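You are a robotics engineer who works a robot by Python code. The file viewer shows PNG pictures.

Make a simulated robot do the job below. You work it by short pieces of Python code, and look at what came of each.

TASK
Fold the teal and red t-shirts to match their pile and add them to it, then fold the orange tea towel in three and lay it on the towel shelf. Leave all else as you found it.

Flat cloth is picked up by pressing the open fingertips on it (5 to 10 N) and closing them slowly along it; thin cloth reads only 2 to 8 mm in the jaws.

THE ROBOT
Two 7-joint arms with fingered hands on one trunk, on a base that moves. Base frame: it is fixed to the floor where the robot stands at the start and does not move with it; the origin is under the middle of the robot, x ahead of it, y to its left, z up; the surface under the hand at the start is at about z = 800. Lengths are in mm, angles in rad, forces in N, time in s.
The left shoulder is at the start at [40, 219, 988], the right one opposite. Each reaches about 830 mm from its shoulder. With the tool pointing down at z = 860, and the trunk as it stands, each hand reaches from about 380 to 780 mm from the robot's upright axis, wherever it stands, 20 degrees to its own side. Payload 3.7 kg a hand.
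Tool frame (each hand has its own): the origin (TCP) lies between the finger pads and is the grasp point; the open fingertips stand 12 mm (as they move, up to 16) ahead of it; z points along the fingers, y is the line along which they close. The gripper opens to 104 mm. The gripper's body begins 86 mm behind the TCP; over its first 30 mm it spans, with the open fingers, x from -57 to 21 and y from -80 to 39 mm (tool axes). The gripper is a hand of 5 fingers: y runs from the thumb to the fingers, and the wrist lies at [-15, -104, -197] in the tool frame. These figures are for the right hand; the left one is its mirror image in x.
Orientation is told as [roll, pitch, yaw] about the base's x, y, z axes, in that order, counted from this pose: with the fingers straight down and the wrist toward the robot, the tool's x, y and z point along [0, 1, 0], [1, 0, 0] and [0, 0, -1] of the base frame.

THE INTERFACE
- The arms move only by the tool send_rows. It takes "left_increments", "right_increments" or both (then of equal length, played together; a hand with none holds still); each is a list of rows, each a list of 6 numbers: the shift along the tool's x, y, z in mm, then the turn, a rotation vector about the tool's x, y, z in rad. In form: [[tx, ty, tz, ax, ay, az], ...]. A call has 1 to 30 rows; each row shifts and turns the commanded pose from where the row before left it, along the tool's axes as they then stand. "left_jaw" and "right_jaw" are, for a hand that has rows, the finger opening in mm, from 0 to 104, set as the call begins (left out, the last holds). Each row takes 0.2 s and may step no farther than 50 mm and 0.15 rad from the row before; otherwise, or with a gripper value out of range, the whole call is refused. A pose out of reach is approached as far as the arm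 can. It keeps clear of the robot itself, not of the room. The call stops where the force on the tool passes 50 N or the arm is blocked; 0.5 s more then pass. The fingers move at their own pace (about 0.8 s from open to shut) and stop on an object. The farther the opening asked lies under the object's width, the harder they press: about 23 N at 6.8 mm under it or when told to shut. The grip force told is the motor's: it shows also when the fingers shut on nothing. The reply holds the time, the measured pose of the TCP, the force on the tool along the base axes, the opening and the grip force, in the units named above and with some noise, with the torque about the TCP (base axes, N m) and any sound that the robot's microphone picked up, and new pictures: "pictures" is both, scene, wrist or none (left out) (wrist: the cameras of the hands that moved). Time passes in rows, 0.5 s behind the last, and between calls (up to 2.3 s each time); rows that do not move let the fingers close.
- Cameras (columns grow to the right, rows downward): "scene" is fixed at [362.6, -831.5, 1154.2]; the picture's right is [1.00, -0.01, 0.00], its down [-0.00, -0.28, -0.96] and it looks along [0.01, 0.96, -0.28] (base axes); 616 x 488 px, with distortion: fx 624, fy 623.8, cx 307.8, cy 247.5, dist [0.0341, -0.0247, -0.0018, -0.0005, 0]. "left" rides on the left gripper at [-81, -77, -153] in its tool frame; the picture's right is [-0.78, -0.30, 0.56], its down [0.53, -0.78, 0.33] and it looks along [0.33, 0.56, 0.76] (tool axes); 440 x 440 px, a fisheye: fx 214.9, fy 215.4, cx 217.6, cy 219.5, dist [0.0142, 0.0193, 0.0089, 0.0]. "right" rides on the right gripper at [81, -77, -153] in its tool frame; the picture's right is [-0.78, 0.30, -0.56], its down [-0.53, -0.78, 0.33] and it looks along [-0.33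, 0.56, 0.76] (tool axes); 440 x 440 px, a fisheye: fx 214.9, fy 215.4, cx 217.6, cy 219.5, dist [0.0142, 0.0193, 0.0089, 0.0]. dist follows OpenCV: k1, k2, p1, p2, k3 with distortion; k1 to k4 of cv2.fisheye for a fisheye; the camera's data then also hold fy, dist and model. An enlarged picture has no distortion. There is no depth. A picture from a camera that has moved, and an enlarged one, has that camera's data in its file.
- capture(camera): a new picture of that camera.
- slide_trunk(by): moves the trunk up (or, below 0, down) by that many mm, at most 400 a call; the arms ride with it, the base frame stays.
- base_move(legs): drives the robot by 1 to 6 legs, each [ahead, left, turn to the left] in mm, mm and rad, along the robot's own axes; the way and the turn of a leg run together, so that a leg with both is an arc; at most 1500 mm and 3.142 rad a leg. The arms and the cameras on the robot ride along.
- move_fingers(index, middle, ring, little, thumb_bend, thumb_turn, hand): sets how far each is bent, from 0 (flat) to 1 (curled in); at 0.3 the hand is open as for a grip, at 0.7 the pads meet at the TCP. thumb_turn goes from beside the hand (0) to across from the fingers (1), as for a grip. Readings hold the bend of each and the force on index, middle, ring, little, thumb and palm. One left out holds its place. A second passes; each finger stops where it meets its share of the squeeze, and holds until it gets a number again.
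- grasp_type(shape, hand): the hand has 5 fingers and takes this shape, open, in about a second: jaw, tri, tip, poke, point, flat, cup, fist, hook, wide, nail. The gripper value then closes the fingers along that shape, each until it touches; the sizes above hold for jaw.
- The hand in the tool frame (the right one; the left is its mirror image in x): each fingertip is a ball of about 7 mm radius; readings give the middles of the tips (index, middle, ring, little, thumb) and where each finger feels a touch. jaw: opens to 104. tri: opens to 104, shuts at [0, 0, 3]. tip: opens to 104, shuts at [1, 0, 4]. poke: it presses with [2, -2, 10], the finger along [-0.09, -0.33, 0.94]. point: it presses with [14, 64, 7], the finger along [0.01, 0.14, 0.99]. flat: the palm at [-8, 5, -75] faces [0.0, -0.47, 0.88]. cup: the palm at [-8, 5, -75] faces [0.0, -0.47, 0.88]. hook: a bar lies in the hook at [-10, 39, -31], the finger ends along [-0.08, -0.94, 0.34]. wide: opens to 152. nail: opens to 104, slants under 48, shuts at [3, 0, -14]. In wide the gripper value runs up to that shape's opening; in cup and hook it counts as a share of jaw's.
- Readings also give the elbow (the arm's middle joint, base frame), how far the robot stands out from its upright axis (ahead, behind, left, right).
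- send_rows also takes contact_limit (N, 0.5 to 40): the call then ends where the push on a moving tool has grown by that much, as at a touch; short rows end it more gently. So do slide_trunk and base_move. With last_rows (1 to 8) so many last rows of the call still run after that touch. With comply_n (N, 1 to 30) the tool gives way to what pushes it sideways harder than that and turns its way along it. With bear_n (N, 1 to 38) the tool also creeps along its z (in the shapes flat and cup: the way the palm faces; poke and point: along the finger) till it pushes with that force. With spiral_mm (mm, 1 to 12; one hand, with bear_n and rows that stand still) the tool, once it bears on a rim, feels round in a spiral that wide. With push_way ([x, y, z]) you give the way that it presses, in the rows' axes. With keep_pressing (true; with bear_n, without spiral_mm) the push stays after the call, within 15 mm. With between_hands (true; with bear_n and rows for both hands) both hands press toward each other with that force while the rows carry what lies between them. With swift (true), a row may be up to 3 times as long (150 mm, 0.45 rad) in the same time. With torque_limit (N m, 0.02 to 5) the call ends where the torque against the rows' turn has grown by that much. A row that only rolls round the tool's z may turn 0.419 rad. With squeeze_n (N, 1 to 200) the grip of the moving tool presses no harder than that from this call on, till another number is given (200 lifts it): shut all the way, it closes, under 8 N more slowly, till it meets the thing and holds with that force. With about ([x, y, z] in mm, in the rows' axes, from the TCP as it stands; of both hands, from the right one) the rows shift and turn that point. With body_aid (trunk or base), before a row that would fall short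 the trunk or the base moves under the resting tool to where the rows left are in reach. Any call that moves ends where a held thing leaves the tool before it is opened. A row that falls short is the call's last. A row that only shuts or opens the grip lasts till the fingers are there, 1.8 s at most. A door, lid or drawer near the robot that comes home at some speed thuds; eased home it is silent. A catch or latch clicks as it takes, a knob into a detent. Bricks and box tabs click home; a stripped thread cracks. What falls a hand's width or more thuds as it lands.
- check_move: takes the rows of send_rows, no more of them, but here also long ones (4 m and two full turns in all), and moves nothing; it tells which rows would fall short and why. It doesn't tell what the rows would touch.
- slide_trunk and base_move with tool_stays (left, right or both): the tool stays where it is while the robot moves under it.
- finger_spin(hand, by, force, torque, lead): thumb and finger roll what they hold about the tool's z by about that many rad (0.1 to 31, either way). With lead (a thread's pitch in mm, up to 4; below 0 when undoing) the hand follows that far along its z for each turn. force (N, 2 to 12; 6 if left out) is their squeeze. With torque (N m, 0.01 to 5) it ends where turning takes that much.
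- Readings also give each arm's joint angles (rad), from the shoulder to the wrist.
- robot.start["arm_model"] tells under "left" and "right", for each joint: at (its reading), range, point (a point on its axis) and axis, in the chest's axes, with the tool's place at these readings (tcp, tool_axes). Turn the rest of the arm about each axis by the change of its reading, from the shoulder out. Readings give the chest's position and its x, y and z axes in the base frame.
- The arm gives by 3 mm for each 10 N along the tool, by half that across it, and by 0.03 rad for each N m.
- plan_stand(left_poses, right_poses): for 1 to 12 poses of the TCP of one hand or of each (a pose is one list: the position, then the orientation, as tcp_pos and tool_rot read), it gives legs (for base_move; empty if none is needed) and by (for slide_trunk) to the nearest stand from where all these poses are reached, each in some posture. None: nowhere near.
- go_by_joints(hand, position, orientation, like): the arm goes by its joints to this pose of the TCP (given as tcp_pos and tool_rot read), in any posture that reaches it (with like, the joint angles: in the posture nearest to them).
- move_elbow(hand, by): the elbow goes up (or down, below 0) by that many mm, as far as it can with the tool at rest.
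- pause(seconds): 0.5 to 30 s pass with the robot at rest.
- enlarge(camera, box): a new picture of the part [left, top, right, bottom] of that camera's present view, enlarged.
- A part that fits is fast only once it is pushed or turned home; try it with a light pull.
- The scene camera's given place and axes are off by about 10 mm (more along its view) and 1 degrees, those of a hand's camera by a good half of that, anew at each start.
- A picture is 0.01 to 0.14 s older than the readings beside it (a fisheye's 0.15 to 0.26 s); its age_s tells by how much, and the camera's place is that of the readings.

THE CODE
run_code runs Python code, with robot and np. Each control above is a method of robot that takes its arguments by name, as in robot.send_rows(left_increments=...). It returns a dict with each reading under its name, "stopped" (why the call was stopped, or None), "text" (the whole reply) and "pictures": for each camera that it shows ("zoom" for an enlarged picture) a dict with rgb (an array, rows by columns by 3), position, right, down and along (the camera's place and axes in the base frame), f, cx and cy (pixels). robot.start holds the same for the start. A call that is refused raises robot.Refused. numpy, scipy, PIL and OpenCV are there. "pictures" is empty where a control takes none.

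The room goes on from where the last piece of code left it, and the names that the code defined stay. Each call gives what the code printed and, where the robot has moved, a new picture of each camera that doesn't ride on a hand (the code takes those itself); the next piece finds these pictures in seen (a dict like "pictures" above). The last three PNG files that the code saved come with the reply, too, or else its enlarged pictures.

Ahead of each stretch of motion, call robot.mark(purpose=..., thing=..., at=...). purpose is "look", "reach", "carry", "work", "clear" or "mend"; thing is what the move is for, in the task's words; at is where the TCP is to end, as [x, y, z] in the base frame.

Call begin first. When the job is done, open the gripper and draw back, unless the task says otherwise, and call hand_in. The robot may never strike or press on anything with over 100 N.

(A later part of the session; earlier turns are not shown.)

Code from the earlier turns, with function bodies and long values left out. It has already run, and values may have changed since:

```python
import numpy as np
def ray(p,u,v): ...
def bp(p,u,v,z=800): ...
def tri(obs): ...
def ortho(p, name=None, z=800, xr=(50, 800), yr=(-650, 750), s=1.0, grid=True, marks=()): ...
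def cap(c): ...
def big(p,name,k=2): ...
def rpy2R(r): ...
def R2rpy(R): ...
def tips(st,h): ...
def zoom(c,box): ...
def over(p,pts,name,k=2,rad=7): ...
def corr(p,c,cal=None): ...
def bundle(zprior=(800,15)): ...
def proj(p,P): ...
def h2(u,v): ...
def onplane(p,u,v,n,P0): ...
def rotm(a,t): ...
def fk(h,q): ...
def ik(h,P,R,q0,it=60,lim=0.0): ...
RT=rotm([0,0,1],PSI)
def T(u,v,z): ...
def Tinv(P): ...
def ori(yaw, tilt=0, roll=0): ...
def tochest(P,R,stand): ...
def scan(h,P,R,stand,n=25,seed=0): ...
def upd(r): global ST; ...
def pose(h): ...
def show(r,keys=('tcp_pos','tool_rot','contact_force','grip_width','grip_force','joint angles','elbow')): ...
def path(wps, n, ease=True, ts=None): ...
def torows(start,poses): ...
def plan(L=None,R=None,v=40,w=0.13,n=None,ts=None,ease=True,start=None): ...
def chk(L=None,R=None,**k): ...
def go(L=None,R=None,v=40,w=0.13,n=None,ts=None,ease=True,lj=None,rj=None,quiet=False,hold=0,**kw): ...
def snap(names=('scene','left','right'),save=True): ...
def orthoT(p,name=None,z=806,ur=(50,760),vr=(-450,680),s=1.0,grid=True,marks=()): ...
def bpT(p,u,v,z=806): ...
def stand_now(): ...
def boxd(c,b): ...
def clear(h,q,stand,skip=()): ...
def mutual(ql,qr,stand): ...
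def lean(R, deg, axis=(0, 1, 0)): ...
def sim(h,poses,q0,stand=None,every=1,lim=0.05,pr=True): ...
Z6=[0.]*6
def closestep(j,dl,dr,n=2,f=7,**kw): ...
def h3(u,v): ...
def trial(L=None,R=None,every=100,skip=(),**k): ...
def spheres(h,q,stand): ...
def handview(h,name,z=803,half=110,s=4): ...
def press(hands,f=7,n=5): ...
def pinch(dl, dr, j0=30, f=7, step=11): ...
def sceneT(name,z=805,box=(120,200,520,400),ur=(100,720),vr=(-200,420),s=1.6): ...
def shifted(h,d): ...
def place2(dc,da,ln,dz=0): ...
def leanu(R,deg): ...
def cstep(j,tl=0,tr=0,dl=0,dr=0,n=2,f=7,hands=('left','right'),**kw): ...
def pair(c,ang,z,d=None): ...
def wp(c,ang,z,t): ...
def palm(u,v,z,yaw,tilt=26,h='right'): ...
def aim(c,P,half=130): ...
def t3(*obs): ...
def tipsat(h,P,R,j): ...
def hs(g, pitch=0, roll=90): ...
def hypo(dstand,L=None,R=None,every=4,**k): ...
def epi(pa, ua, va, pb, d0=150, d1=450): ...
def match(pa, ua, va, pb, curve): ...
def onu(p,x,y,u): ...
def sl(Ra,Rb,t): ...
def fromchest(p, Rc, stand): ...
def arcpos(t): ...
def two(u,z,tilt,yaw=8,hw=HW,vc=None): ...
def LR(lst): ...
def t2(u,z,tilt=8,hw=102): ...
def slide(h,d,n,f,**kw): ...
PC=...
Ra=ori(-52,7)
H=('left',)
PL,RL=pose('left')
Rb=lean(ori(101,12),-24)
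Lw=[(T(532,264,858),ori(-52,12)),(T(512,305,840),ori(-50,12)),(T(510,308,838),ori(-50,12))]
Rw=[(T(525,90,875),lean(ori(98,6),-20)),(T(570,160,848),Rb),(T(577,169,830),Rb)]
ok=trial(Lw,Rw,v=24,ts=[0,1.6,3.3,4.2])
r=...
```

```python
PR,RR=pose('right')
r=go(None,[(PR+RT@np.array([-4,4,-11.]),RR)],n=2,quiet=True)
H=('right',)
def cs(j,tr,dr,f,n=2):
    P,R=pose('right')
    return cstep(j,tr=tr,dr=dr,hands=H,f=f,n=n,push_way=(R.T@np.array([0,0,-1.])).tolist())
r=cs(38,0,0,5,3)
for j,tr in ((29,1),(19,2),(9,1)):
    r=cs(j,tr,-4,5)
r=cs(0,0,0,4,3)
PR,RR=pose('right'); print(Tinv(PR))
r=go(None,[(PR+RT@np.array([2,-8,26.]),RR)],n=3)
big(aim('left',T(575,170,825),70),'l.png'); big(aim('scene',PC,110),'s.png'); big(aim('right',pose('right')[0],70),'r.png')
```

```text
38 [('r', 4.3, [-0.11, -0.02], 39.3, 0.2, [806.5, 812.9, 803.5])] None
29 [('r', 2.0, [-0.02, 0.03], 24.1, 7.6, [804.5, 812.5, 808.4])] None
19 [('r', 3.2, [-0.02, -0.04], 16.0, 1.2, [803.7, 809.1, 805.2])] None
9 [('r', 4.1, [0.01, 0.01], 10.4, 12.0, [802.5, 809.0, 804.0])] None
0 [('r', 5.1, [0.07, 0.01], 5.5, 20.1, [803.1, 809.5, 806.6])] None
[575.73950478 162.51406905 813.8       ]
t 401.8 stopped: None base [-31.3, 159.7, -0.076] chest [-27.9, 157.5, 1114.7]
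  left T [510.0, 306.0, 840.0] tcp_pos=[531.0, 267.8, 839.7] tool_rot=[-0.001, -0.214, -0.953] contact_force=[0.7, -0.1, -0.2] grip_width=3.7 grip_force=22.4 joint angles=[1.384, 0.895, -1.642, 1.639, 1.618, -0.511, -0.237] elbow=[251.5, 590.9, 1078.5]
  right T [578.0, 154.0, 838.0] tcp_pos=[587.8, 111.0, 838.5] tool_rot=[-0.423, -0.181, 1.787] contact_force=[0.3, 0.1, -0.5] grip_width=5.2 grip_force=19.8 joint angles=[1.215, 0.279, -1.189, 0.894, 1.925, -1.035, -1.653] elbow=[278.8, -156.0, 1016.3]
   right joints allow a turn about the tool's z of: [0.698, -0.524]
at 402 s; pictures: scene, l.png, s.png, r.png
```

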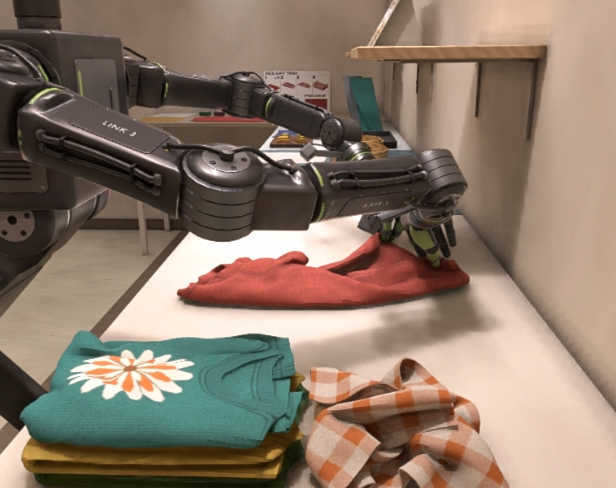

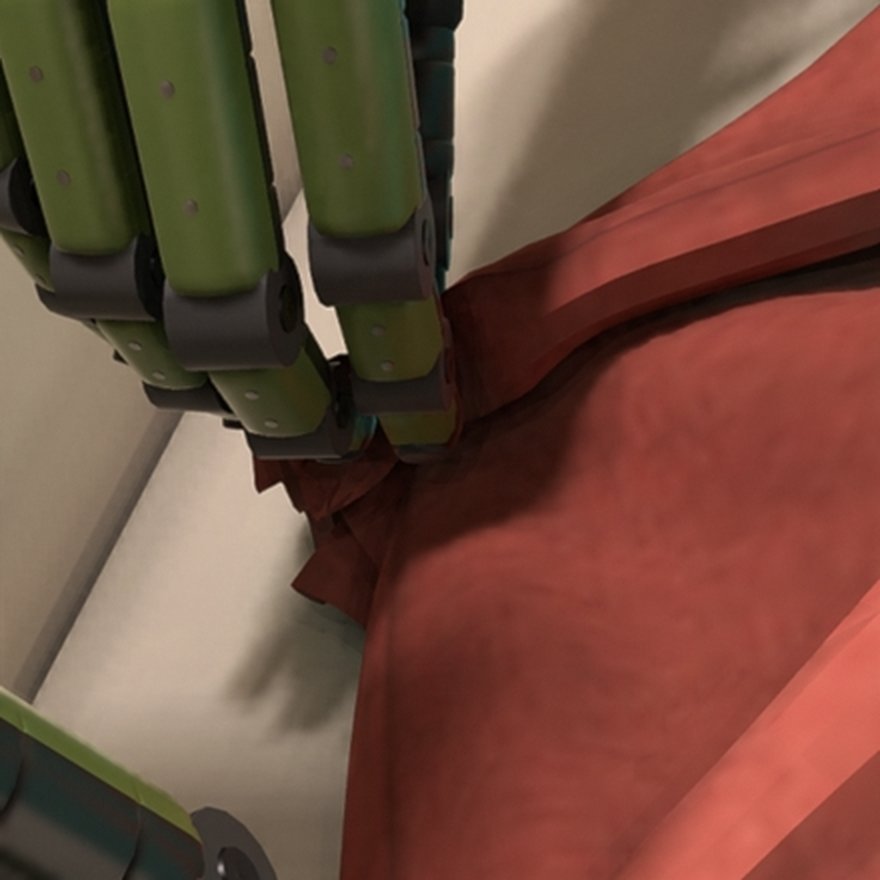

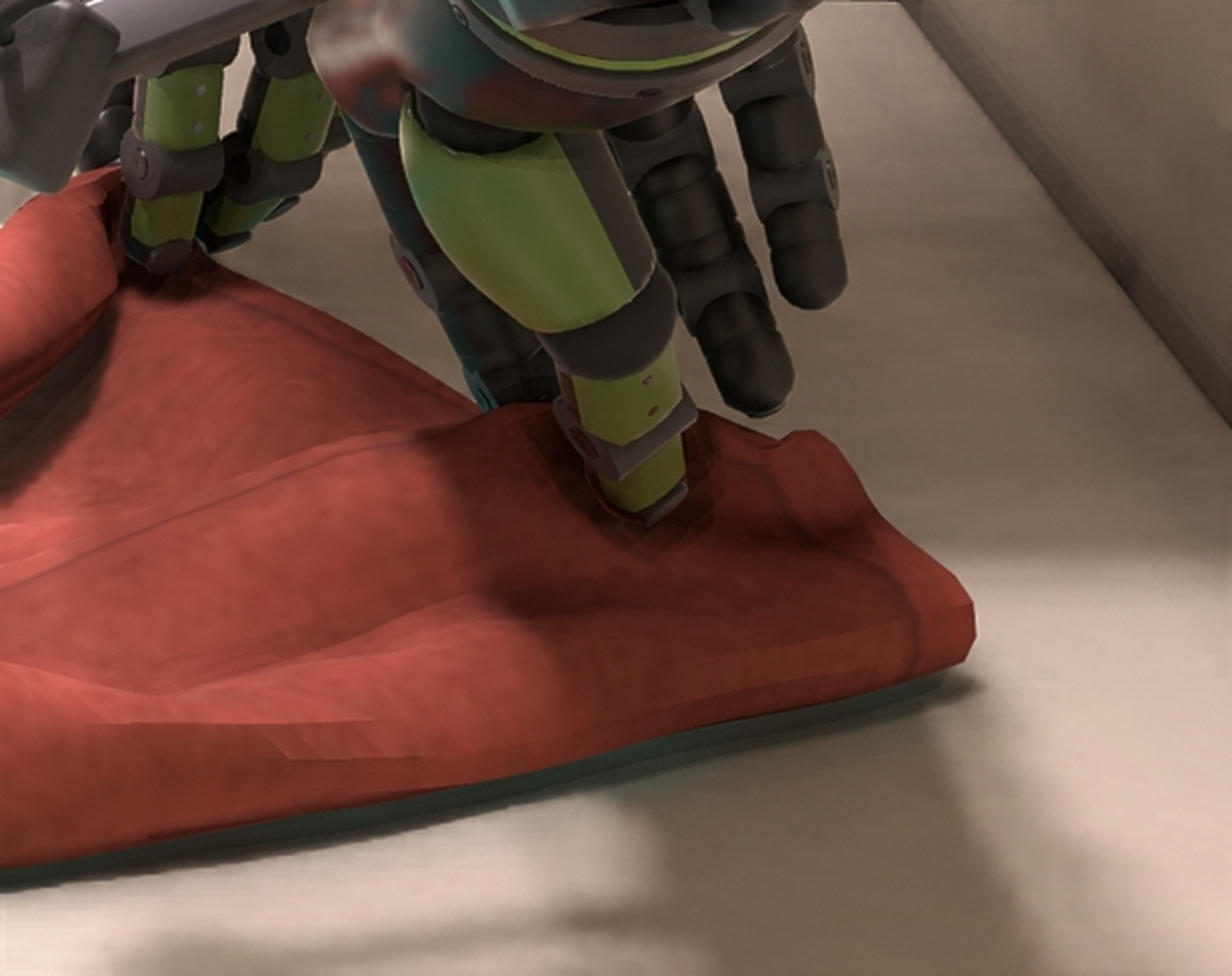

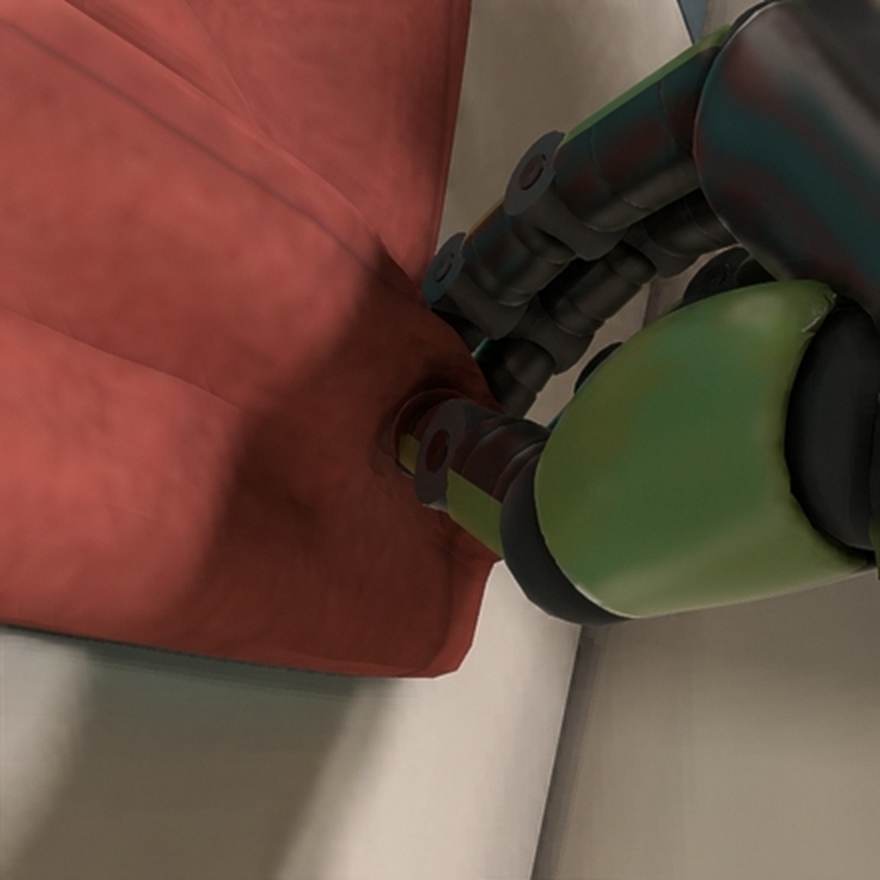

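```python
PR,RR=pose('right')
r=go(None,[(PR+RT@np.array([10,-21,-6.]),RR)],n=5,squeeze_n=2)
big(aim('left',T(575,170,825),70),'l.png'); big(aim('scene',PC,110),'s.png'); big(aim('right',pose('right')[0],70),'r.png')
```

```text
t 403.4 stopped: None base [-31.3, 159.7, -0.076] chest [-27.8, 157.5, 1114.7]
  left T [510.0, 307.0, 840.0] tcp_pos=[531.0, 268.0, 839.5] tool_rot=[-0.003, -0.213, -0.95] contact_force=[-0.2, 0.8, -0.3] grip_width=3.7 grip_force=22.2 joint angles=[1.384, 0.895, -1.642, 1.639, 1.618, -0.511, -0.237] elbow=[251.5, 590.9, 1078.5]
  right T [588.0, 133.0, 832.0] tcp_pos=[596.2, 89.4, 832.1] tool_rot=[-0.425, -0.181, 1.787] contact_force=[-0.5, 0.2, -0.3] grip_width=2.7 grip_force=2.2 joint angles=[1.211, 0.274, -1.159, 0.803, 1.944, -1.084, -1.737] elbow=[279.3, -152.8, 1014.1]
   right joints allow a turn about the tool's z of: [0.698, -0.349]
at 404 s; pictures: scene, l.png, s.png, r.png
```

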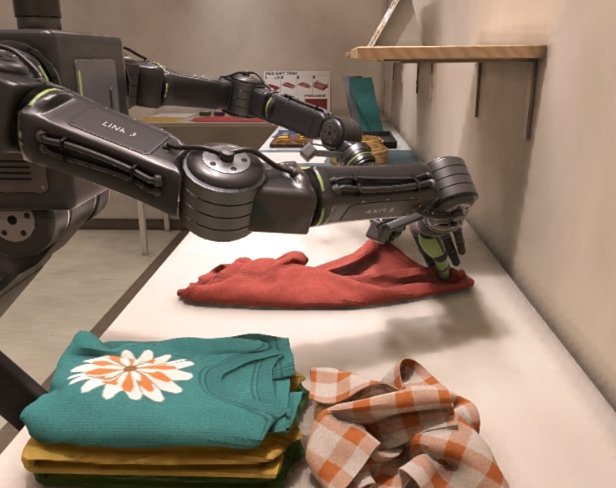

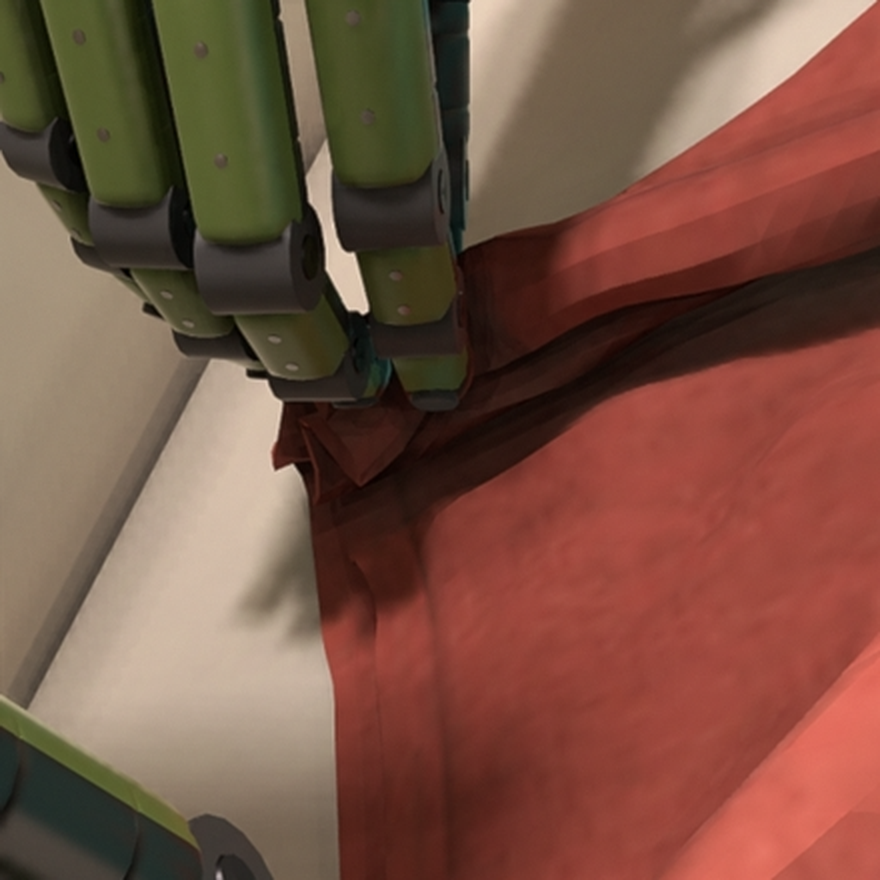

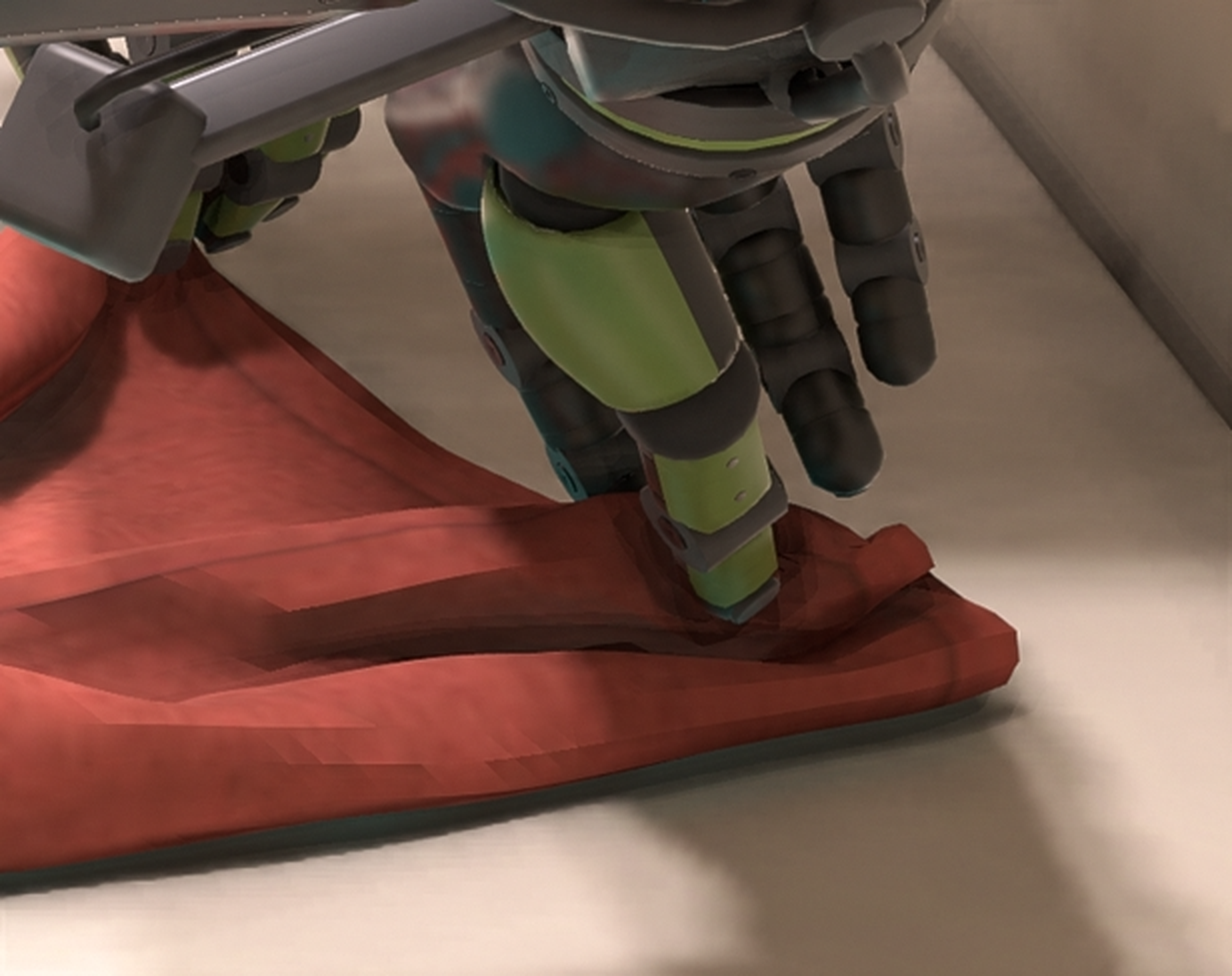

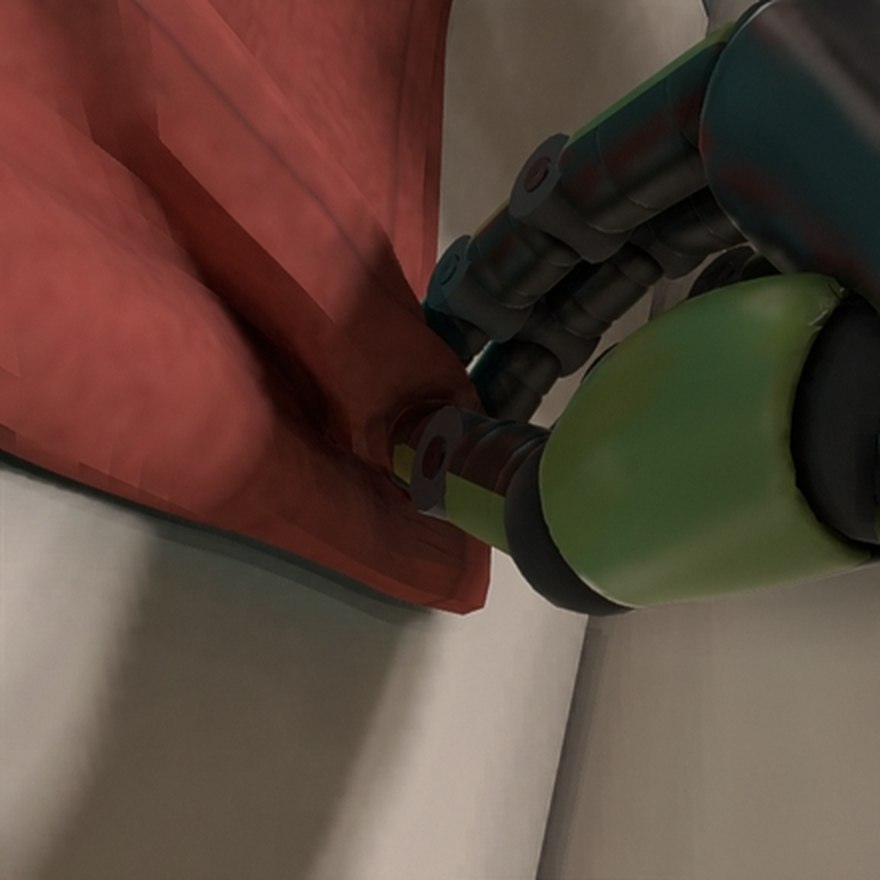

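```python
r=upd(robot.send_rows(right_increments=[Z6]*2,right_jaw=0,squeeze_n=22)); print(r['right_grip_width'],r['right_grip_force'])
Lw=[(T(500,305,872),ori(-50,14)),(T(425,300,950),ori(-52,18)),(T(355,298,1070),ori(-52,20)),(T(332,298,1220),ori(-45,28)),(T(328,298,1372),ori(-36,38))]
Rw=[(T(565,55,875),lean(ori(88,15),-14)),(T(440,26,950),lean(ori(66,18),-3)),(T(355,22,1070),ori(54,20)),(T(332,22,1220),ori(45,28)),(T(328,22,1372),ori(36,38))]
ts=[0,1.6,3.4,5,6.6,8.2]
ok=trial(Lw,Rw,ts=ts,v=32); print(ok)
rows,PP=plan(Lw,Rw,ts=ts,v=32); print(max(np.linalg.norm(a[0]-b[0]) for a,b in zip(PP['left'],PP['right'])))
```

```text
1.9 21.7
clear {'left': ((37, 'wrist', 'shelf'), 8), 'right': ((77, 'elbow', 'pile'), 0)} mutual ((100, 'fingers', 'fingers'), 0) end q {'left': [2.35, 1.0, -1.15, 1.88, 1.76, -1.23, 0.58], 'right': [2.17, 0.91, -0.9, 1.89, 1.65, -1.36, 0.63]}
28 rows; every row is in reach
left fingertips at the last pose, as now bent (base frame): [[352.0, 259.0, 1374.0], [363.0, 275.0, 1373.0], [370.0, 291.0, 1372.0], [375.0, 307.0, 1384.0], [348.0, 273.0, 1369.0]]
right fingertips at the last pose, as now bent (base frame): [[336.0, 8.0, 1375.0], [343.0, -7.0, 1374.0], [348.0, -24.0, 1374.0], [350.0, -40.0, 1384.0], [329.0, -3.0, 1368.0]]
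(True, 37, 100)
276.05254370744365
at 404 s; pictures: scene
```

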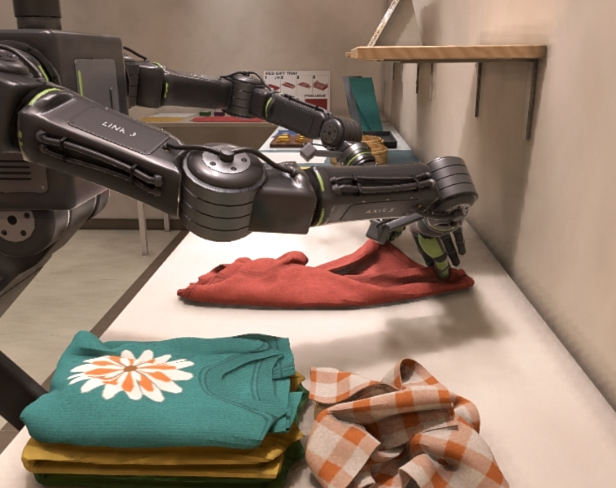

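```python
robot.mark(purpose='mend',thing='red t-shirt',at=Rw[-1][0].tolist())
r=go(Lw[:2],Rw[:2],ts=ts[:3],v=30)
big(corr(zoom('scene',(150,100,530,400)),'scene'),'s.png')
big(corr(zoom('left',(100,100,400,400)),'left'),'l.png'); big(corr(zoom('right',(40,100,340,400)),'right'),'r.png')
```

```text
t 408.0 stopped: None base [-31.3, 159.7, -0.076] chest [-31.2, 157.5, 1115.7]
  left T [426.0, 300.0, 949.0] tcp_pos=[446.8, 268.0, 949.4] tool_rot=[0.004, -0.309, -0.981] contact_force=[0.4, -0.5, -1.0] grip_width=3.6 grip_force=21.9 joint angles=[1.524, 1.152, -1.55, 2.072, 1.524, -0.602, 0.021] elbow=[192.8, 643.5, 1106.9]
  right T [440.0, 26.0, 950.0] tcp_pos=[441.0, -6.9, 950.3] tool_rot=[-0.048, -0.336, 1.098] contact_force=[-0.8, 0.6, 0.0] grip_width=0.9 grip_force=21.8 joint angles=[1.251, 1.033, -1.208, 1.894, 1.805, -0.775, -0.489] elbow=[143.2, -338.8, 1065.3]
   left joints allow a turn about the tool's z of: [3.142, -2.618] | right joints allow a turn about the tool's z of: [2.967, -2.793]
at 408 s; pictures: scene, s.png, l.png, r.png
```

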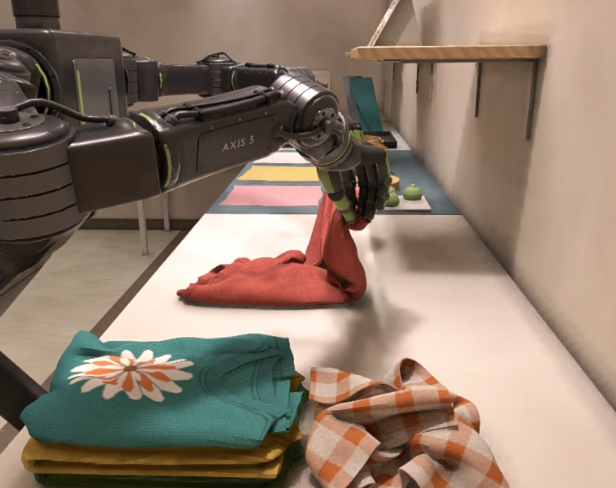

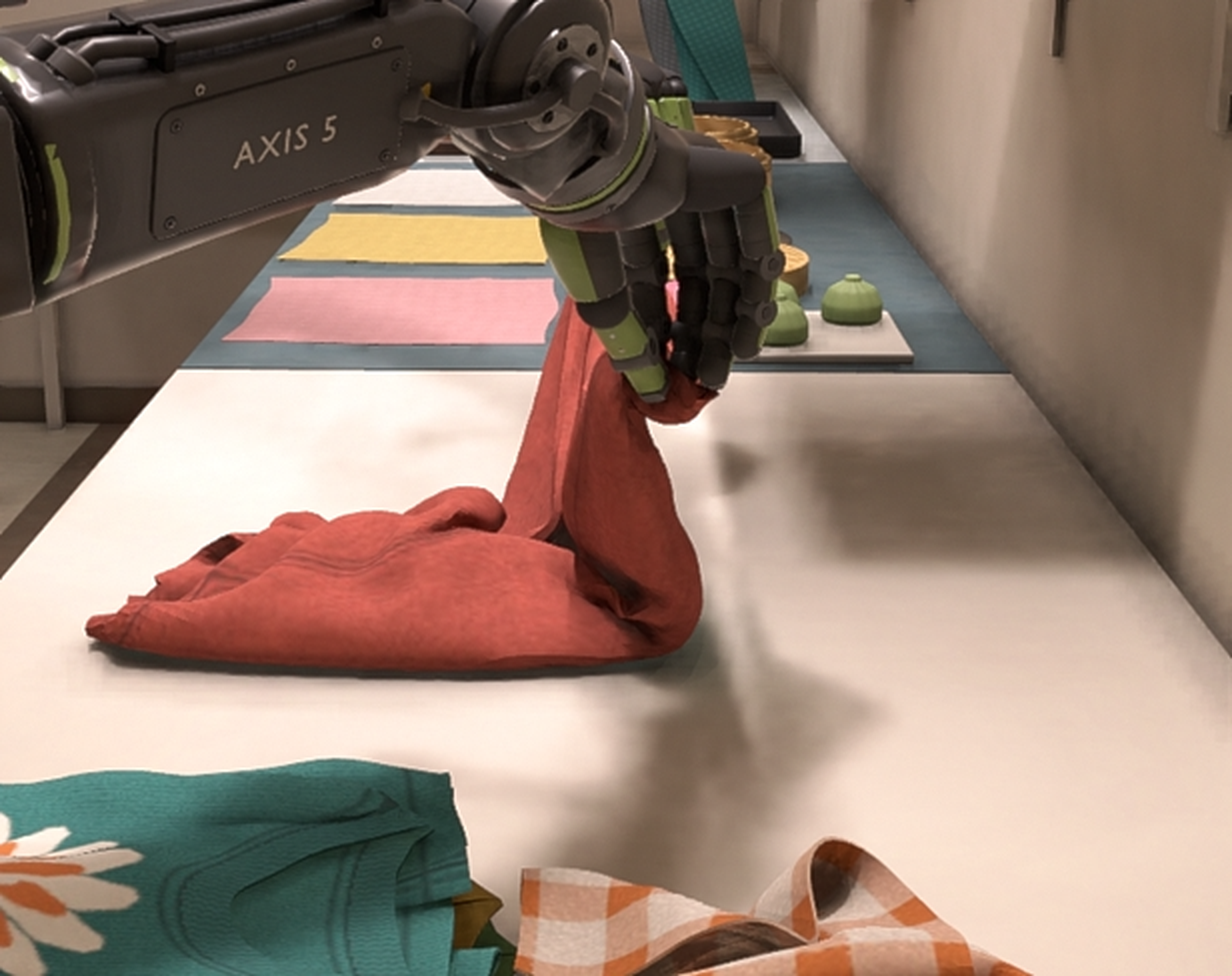

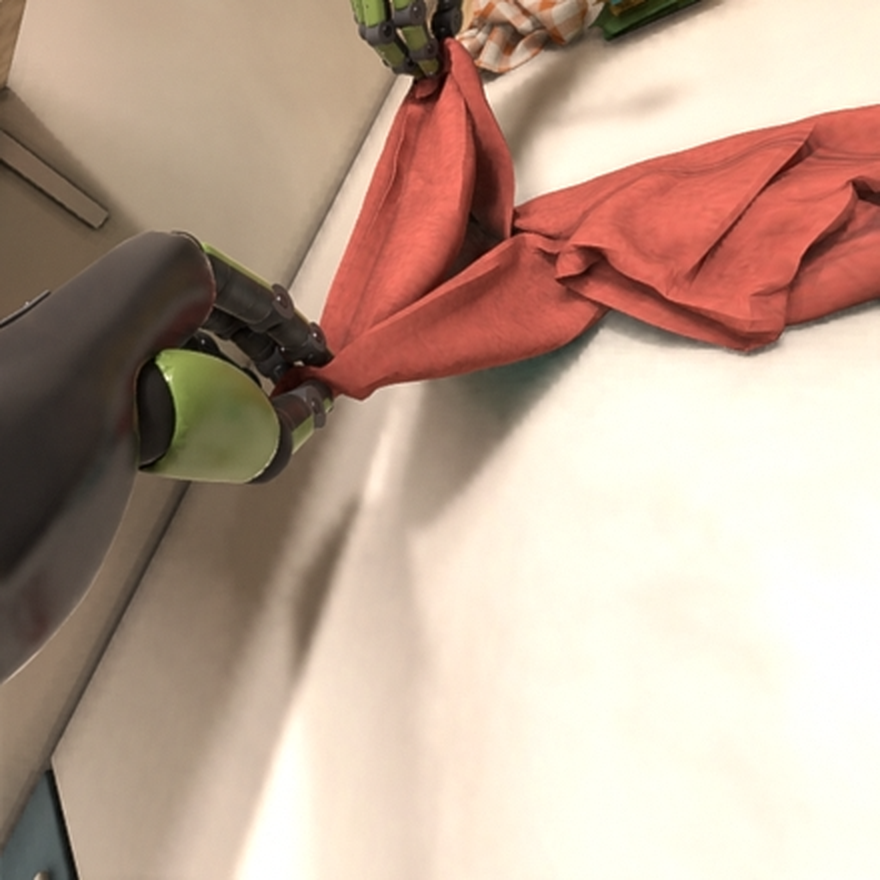

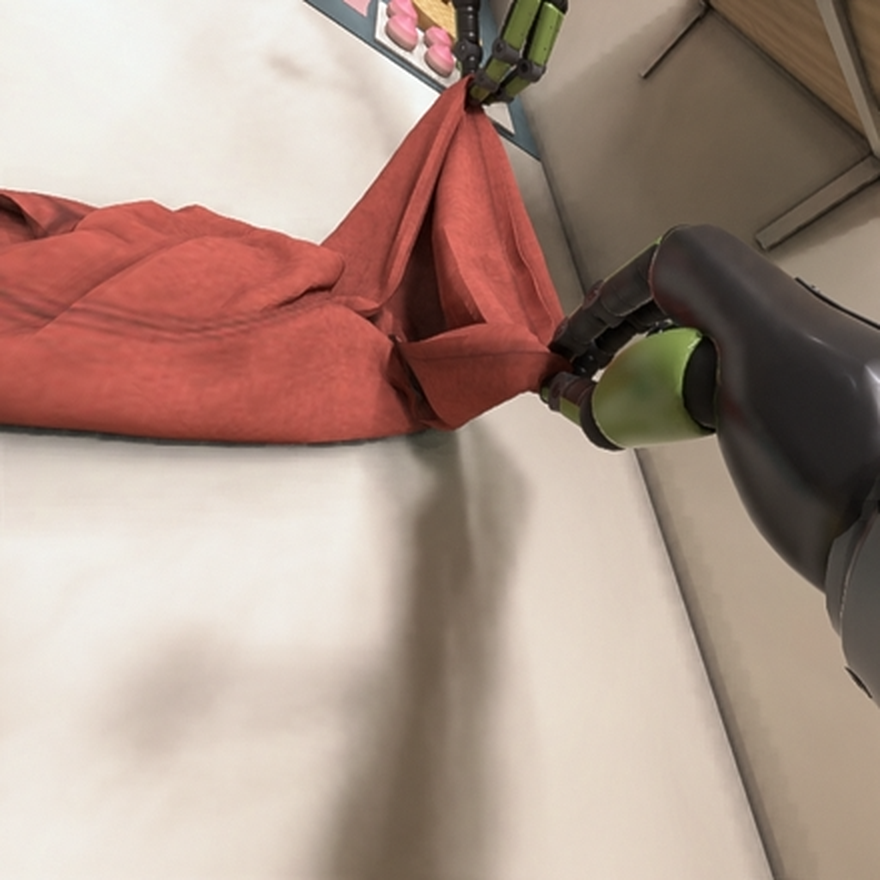

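```python
Lw=[(T(355,301,1070),ori(-52,20)),(T(332,302,1220),ori(-45,28)),(T(328,302,1372),ori(-36,38))]
Rw=[(T(355,19,1070),ori(54,20)),(T(332,18,1220),ori(45,28)),(T(328,18,1372),ori(36,38))]
ok=trial(Lw,Rw,v=34); print(ok)
if ok[0] and ok[1]>25:
    r=go(Lw,Rw,v=34)
    S=snap()
```

```text
clear {'left': ((38, 'knuckle', 'shelf'), 3), 'right': ((117, 'fingers', 'shelf'), 4)} mutual ((206, 'fingers', 'fingers'), 0) end q {'left': [2.32, 1.0, -1.12, 1.88, 1.76, -1.24, 0.57], 'right': [2.17, 0.92, -0.91, 1.88, 1.66, -1.35, 0.61]}
17 rows; every row is in reach
left fingertips at the last pose, as now bent (base frame): [[351.0, 266.0, 1375.0], [363.0, 281.0, 1373.0], [369.0, 298.0, 1373.0], [374.0, 313.0, 1384.0], [348.0, 279.0, 1370.0]]
right fingertips at the last pose, as now bent (base frame): [[336.0, 5.0, 1374.0], [342.0, -10.0, 1374.0], [346.0, -27.0, 1373.0], [349.0, -43.0, 1384.0], [329.0, -6.0, 1368.0]]
(True, 38, 206)
t 412.6 stopped: None base [-31.3, 159.7, -0.076] chest [-30.5, 157.5, 1114.5]
  left T [329.0, 304.0, 1370.0] tcp_pos=[350.6, 278.4, 1370.5] tool_rot=[-0.01, -0.665, -0.698] contact_force=[0.4, -0.9, -0.1] grip_width=3.5 grip_force=21.7 joint angles=[2.346, 1.012, -1.15, 1.874, 1.777, -1.218, 0.559] elbow=[166.9, 621.4, 1249.7]
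  right T [329.0, 22.0, 1372.0] tcp_pos=[329.5, -2.9, 1371.6] tool_rot=[0.001, -0.658, 0.551] contact_force=[-0.4, 0.2, 0.0] grip_width=0.9 grip_force=22.3 joint angles=[2.189, 0.909, -0.927, 1.874, 1.658, -1.349, 0.618] elbow=[135.2, -315.4, 1245.6]
   left joints allow a turn about the tool's z of: [1.92, -2.443] | right joints allow a turn about the tool's z of: [2.443, -2.094]
at 414 s; pictures: scene, scene.png, left.png, right.png
```

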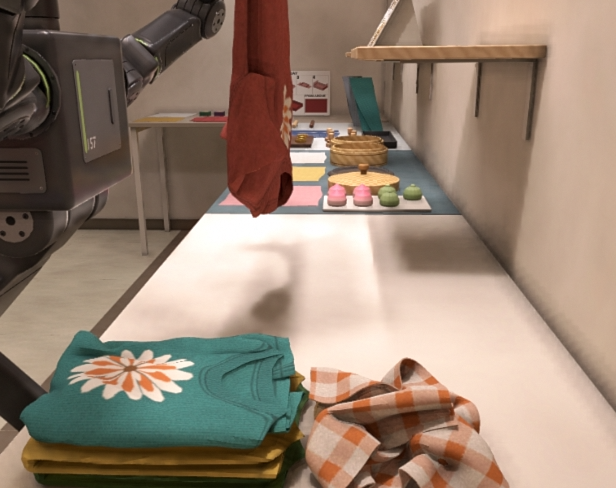

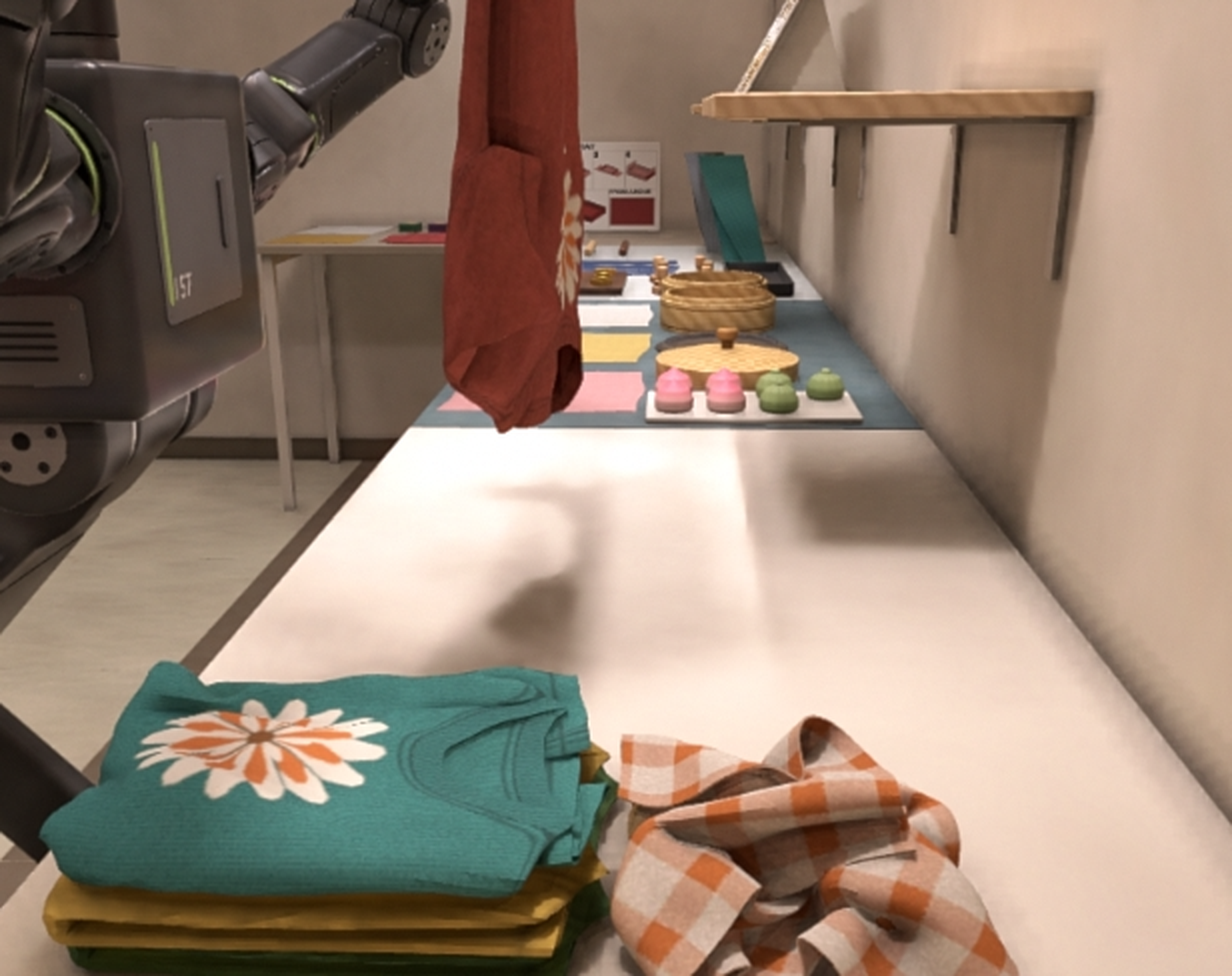

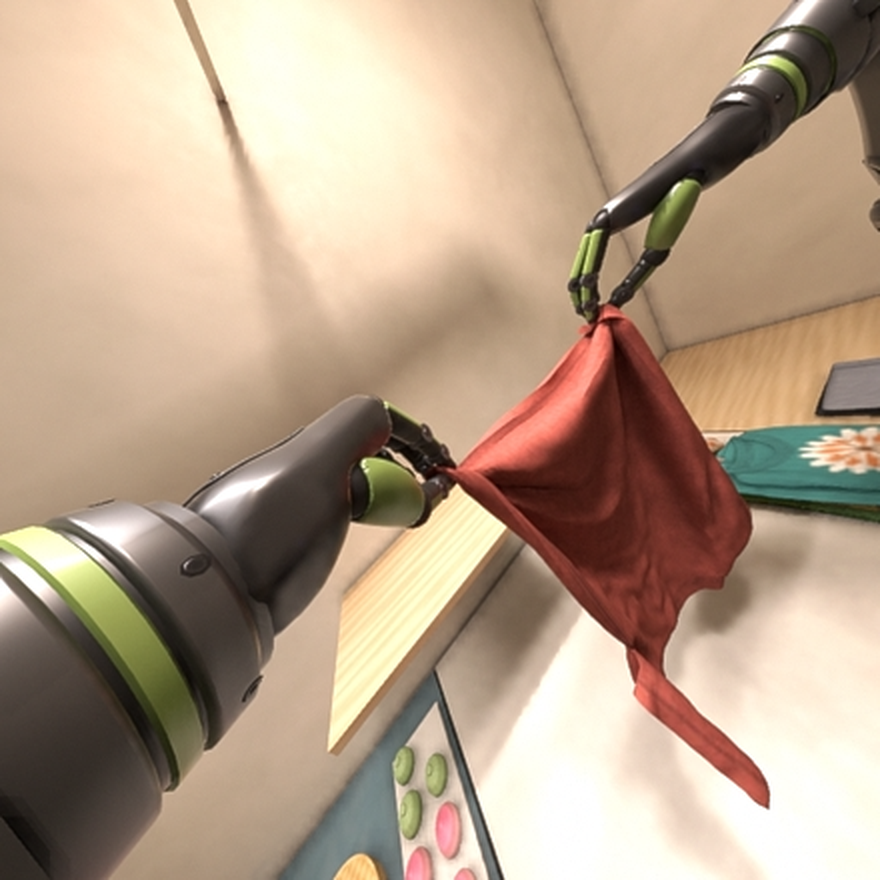

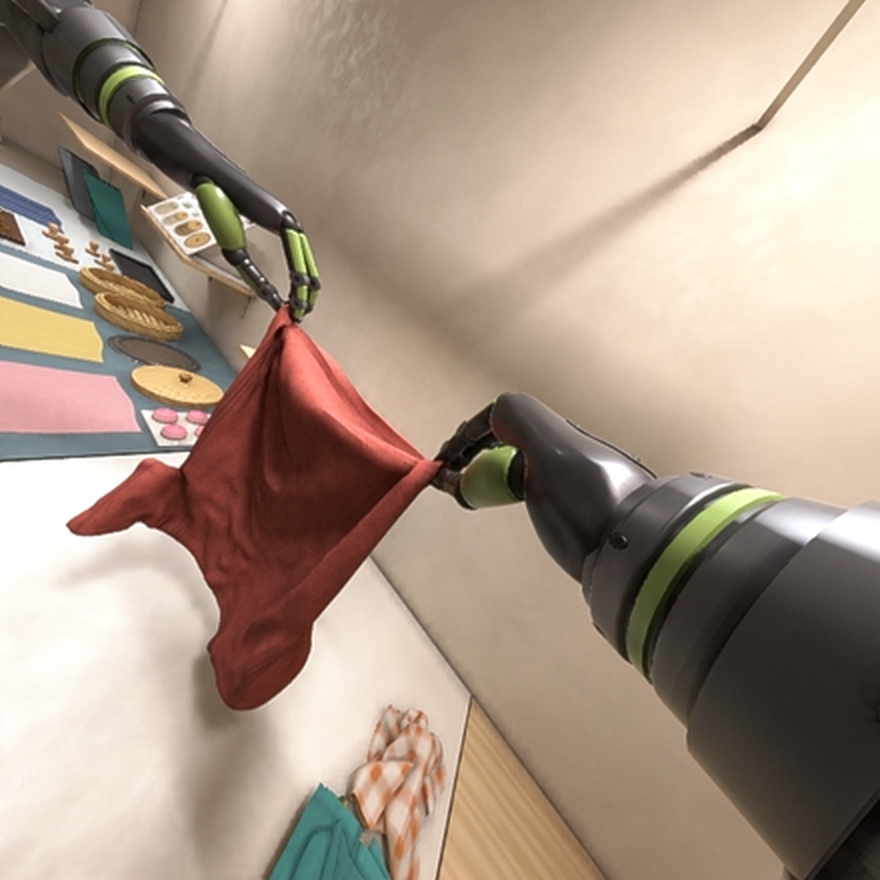

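```python
robot.mark(purpose='mend',thing='red t-shirt',at=T(130,10,1325).tolist())
r=upd(robot.base_move(legs=[[-195,0,0]])); print(stand_now(),r['stopped'])
L1,R1=LR([two(128,1330,36,0,149)])
ok=trial(L1,R1,v=22); print(ok)
if ok[0] and ok[1]>25 and ok[2]>25:
    r=go(L1,R1,v=22)
    S=snap()
```

```text
(np.float64(-240.80633992907792), np.float64(153.07513400275496), np.float64(-0.16177502250733838), np.float64(1114.3)) None
clear {'left': ((358, 'fingers', 'shelf'), 5), 'right': ((351, 'elbow', 'pile'), 0)} mutual ((86, 'cam', 'cam'), 6) end q {'left': [2.57, 0.83, -1.36, 2.09, 1.41, -1.67, 1.23], 'right': [2.41, 0.75, -1.17, 2.08, 1.34, -1.8, 1.24]}
7 rows; every row is in reach
left fingertips at the last pose, as now bent (base frame): [[162.0, 289.0, 1330.0], [162.0, 308.0, 1329.0], [158.0, 325.0, 1329.0], [153.0, 341.0, 1340.0], [151.0, 298.0, 1327.0]]
right fingertips at the last pose, as now bent (base frame): [[139.0, 5.0, 1331.0], [137.0, -11.0, 1330.0], [129.0, -26.0, 1330.0], [123.0, -41.0, 1341.0], [127.0, 0.0, 1325.0]]
(True, 351, 86)
t 418.1 stopped: None base [-230.4, 172.8, -0.077] chest [-227.1, 171.9, 1115.9]
  left T [129.0, 308.0, 1328.0] tcp_pos=[152.0, 298.0, 1327.9] tool_rot=[0.005, -0.624, -0.078] contact_force=[0.2, -2.0, -0.3] grip_width=3.5 grip_force=22.0 joint angles=[2.571, 0.824, -1.356, 2.087, 1.421, -1.674, 1.232] elbow=[-35.3, 596.0, 1313.5]
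  right T [130.0, 12.0, 1331.0] tcp_pos=[130.2, 1.9, 1330.6] tool_rot=[-0.002, -0.627, -0.077] contact_force=[0.0, 1.6, -0.2] grip_width=0.9 grip_force=22.0 joint angles=[2.445, 0.756, -1.201, 2.079, 1.358, -1.791, 1.246] elbow=[-64.8, -263.9, 1304.6]
   left joints allow a turn about the tool's z of: [3.316, -1.571] | right joints allow a turn about the tool's z of: [1.571, -3.316]
at 419 s; pictures: scene, scene.png, left.png, right.png
```

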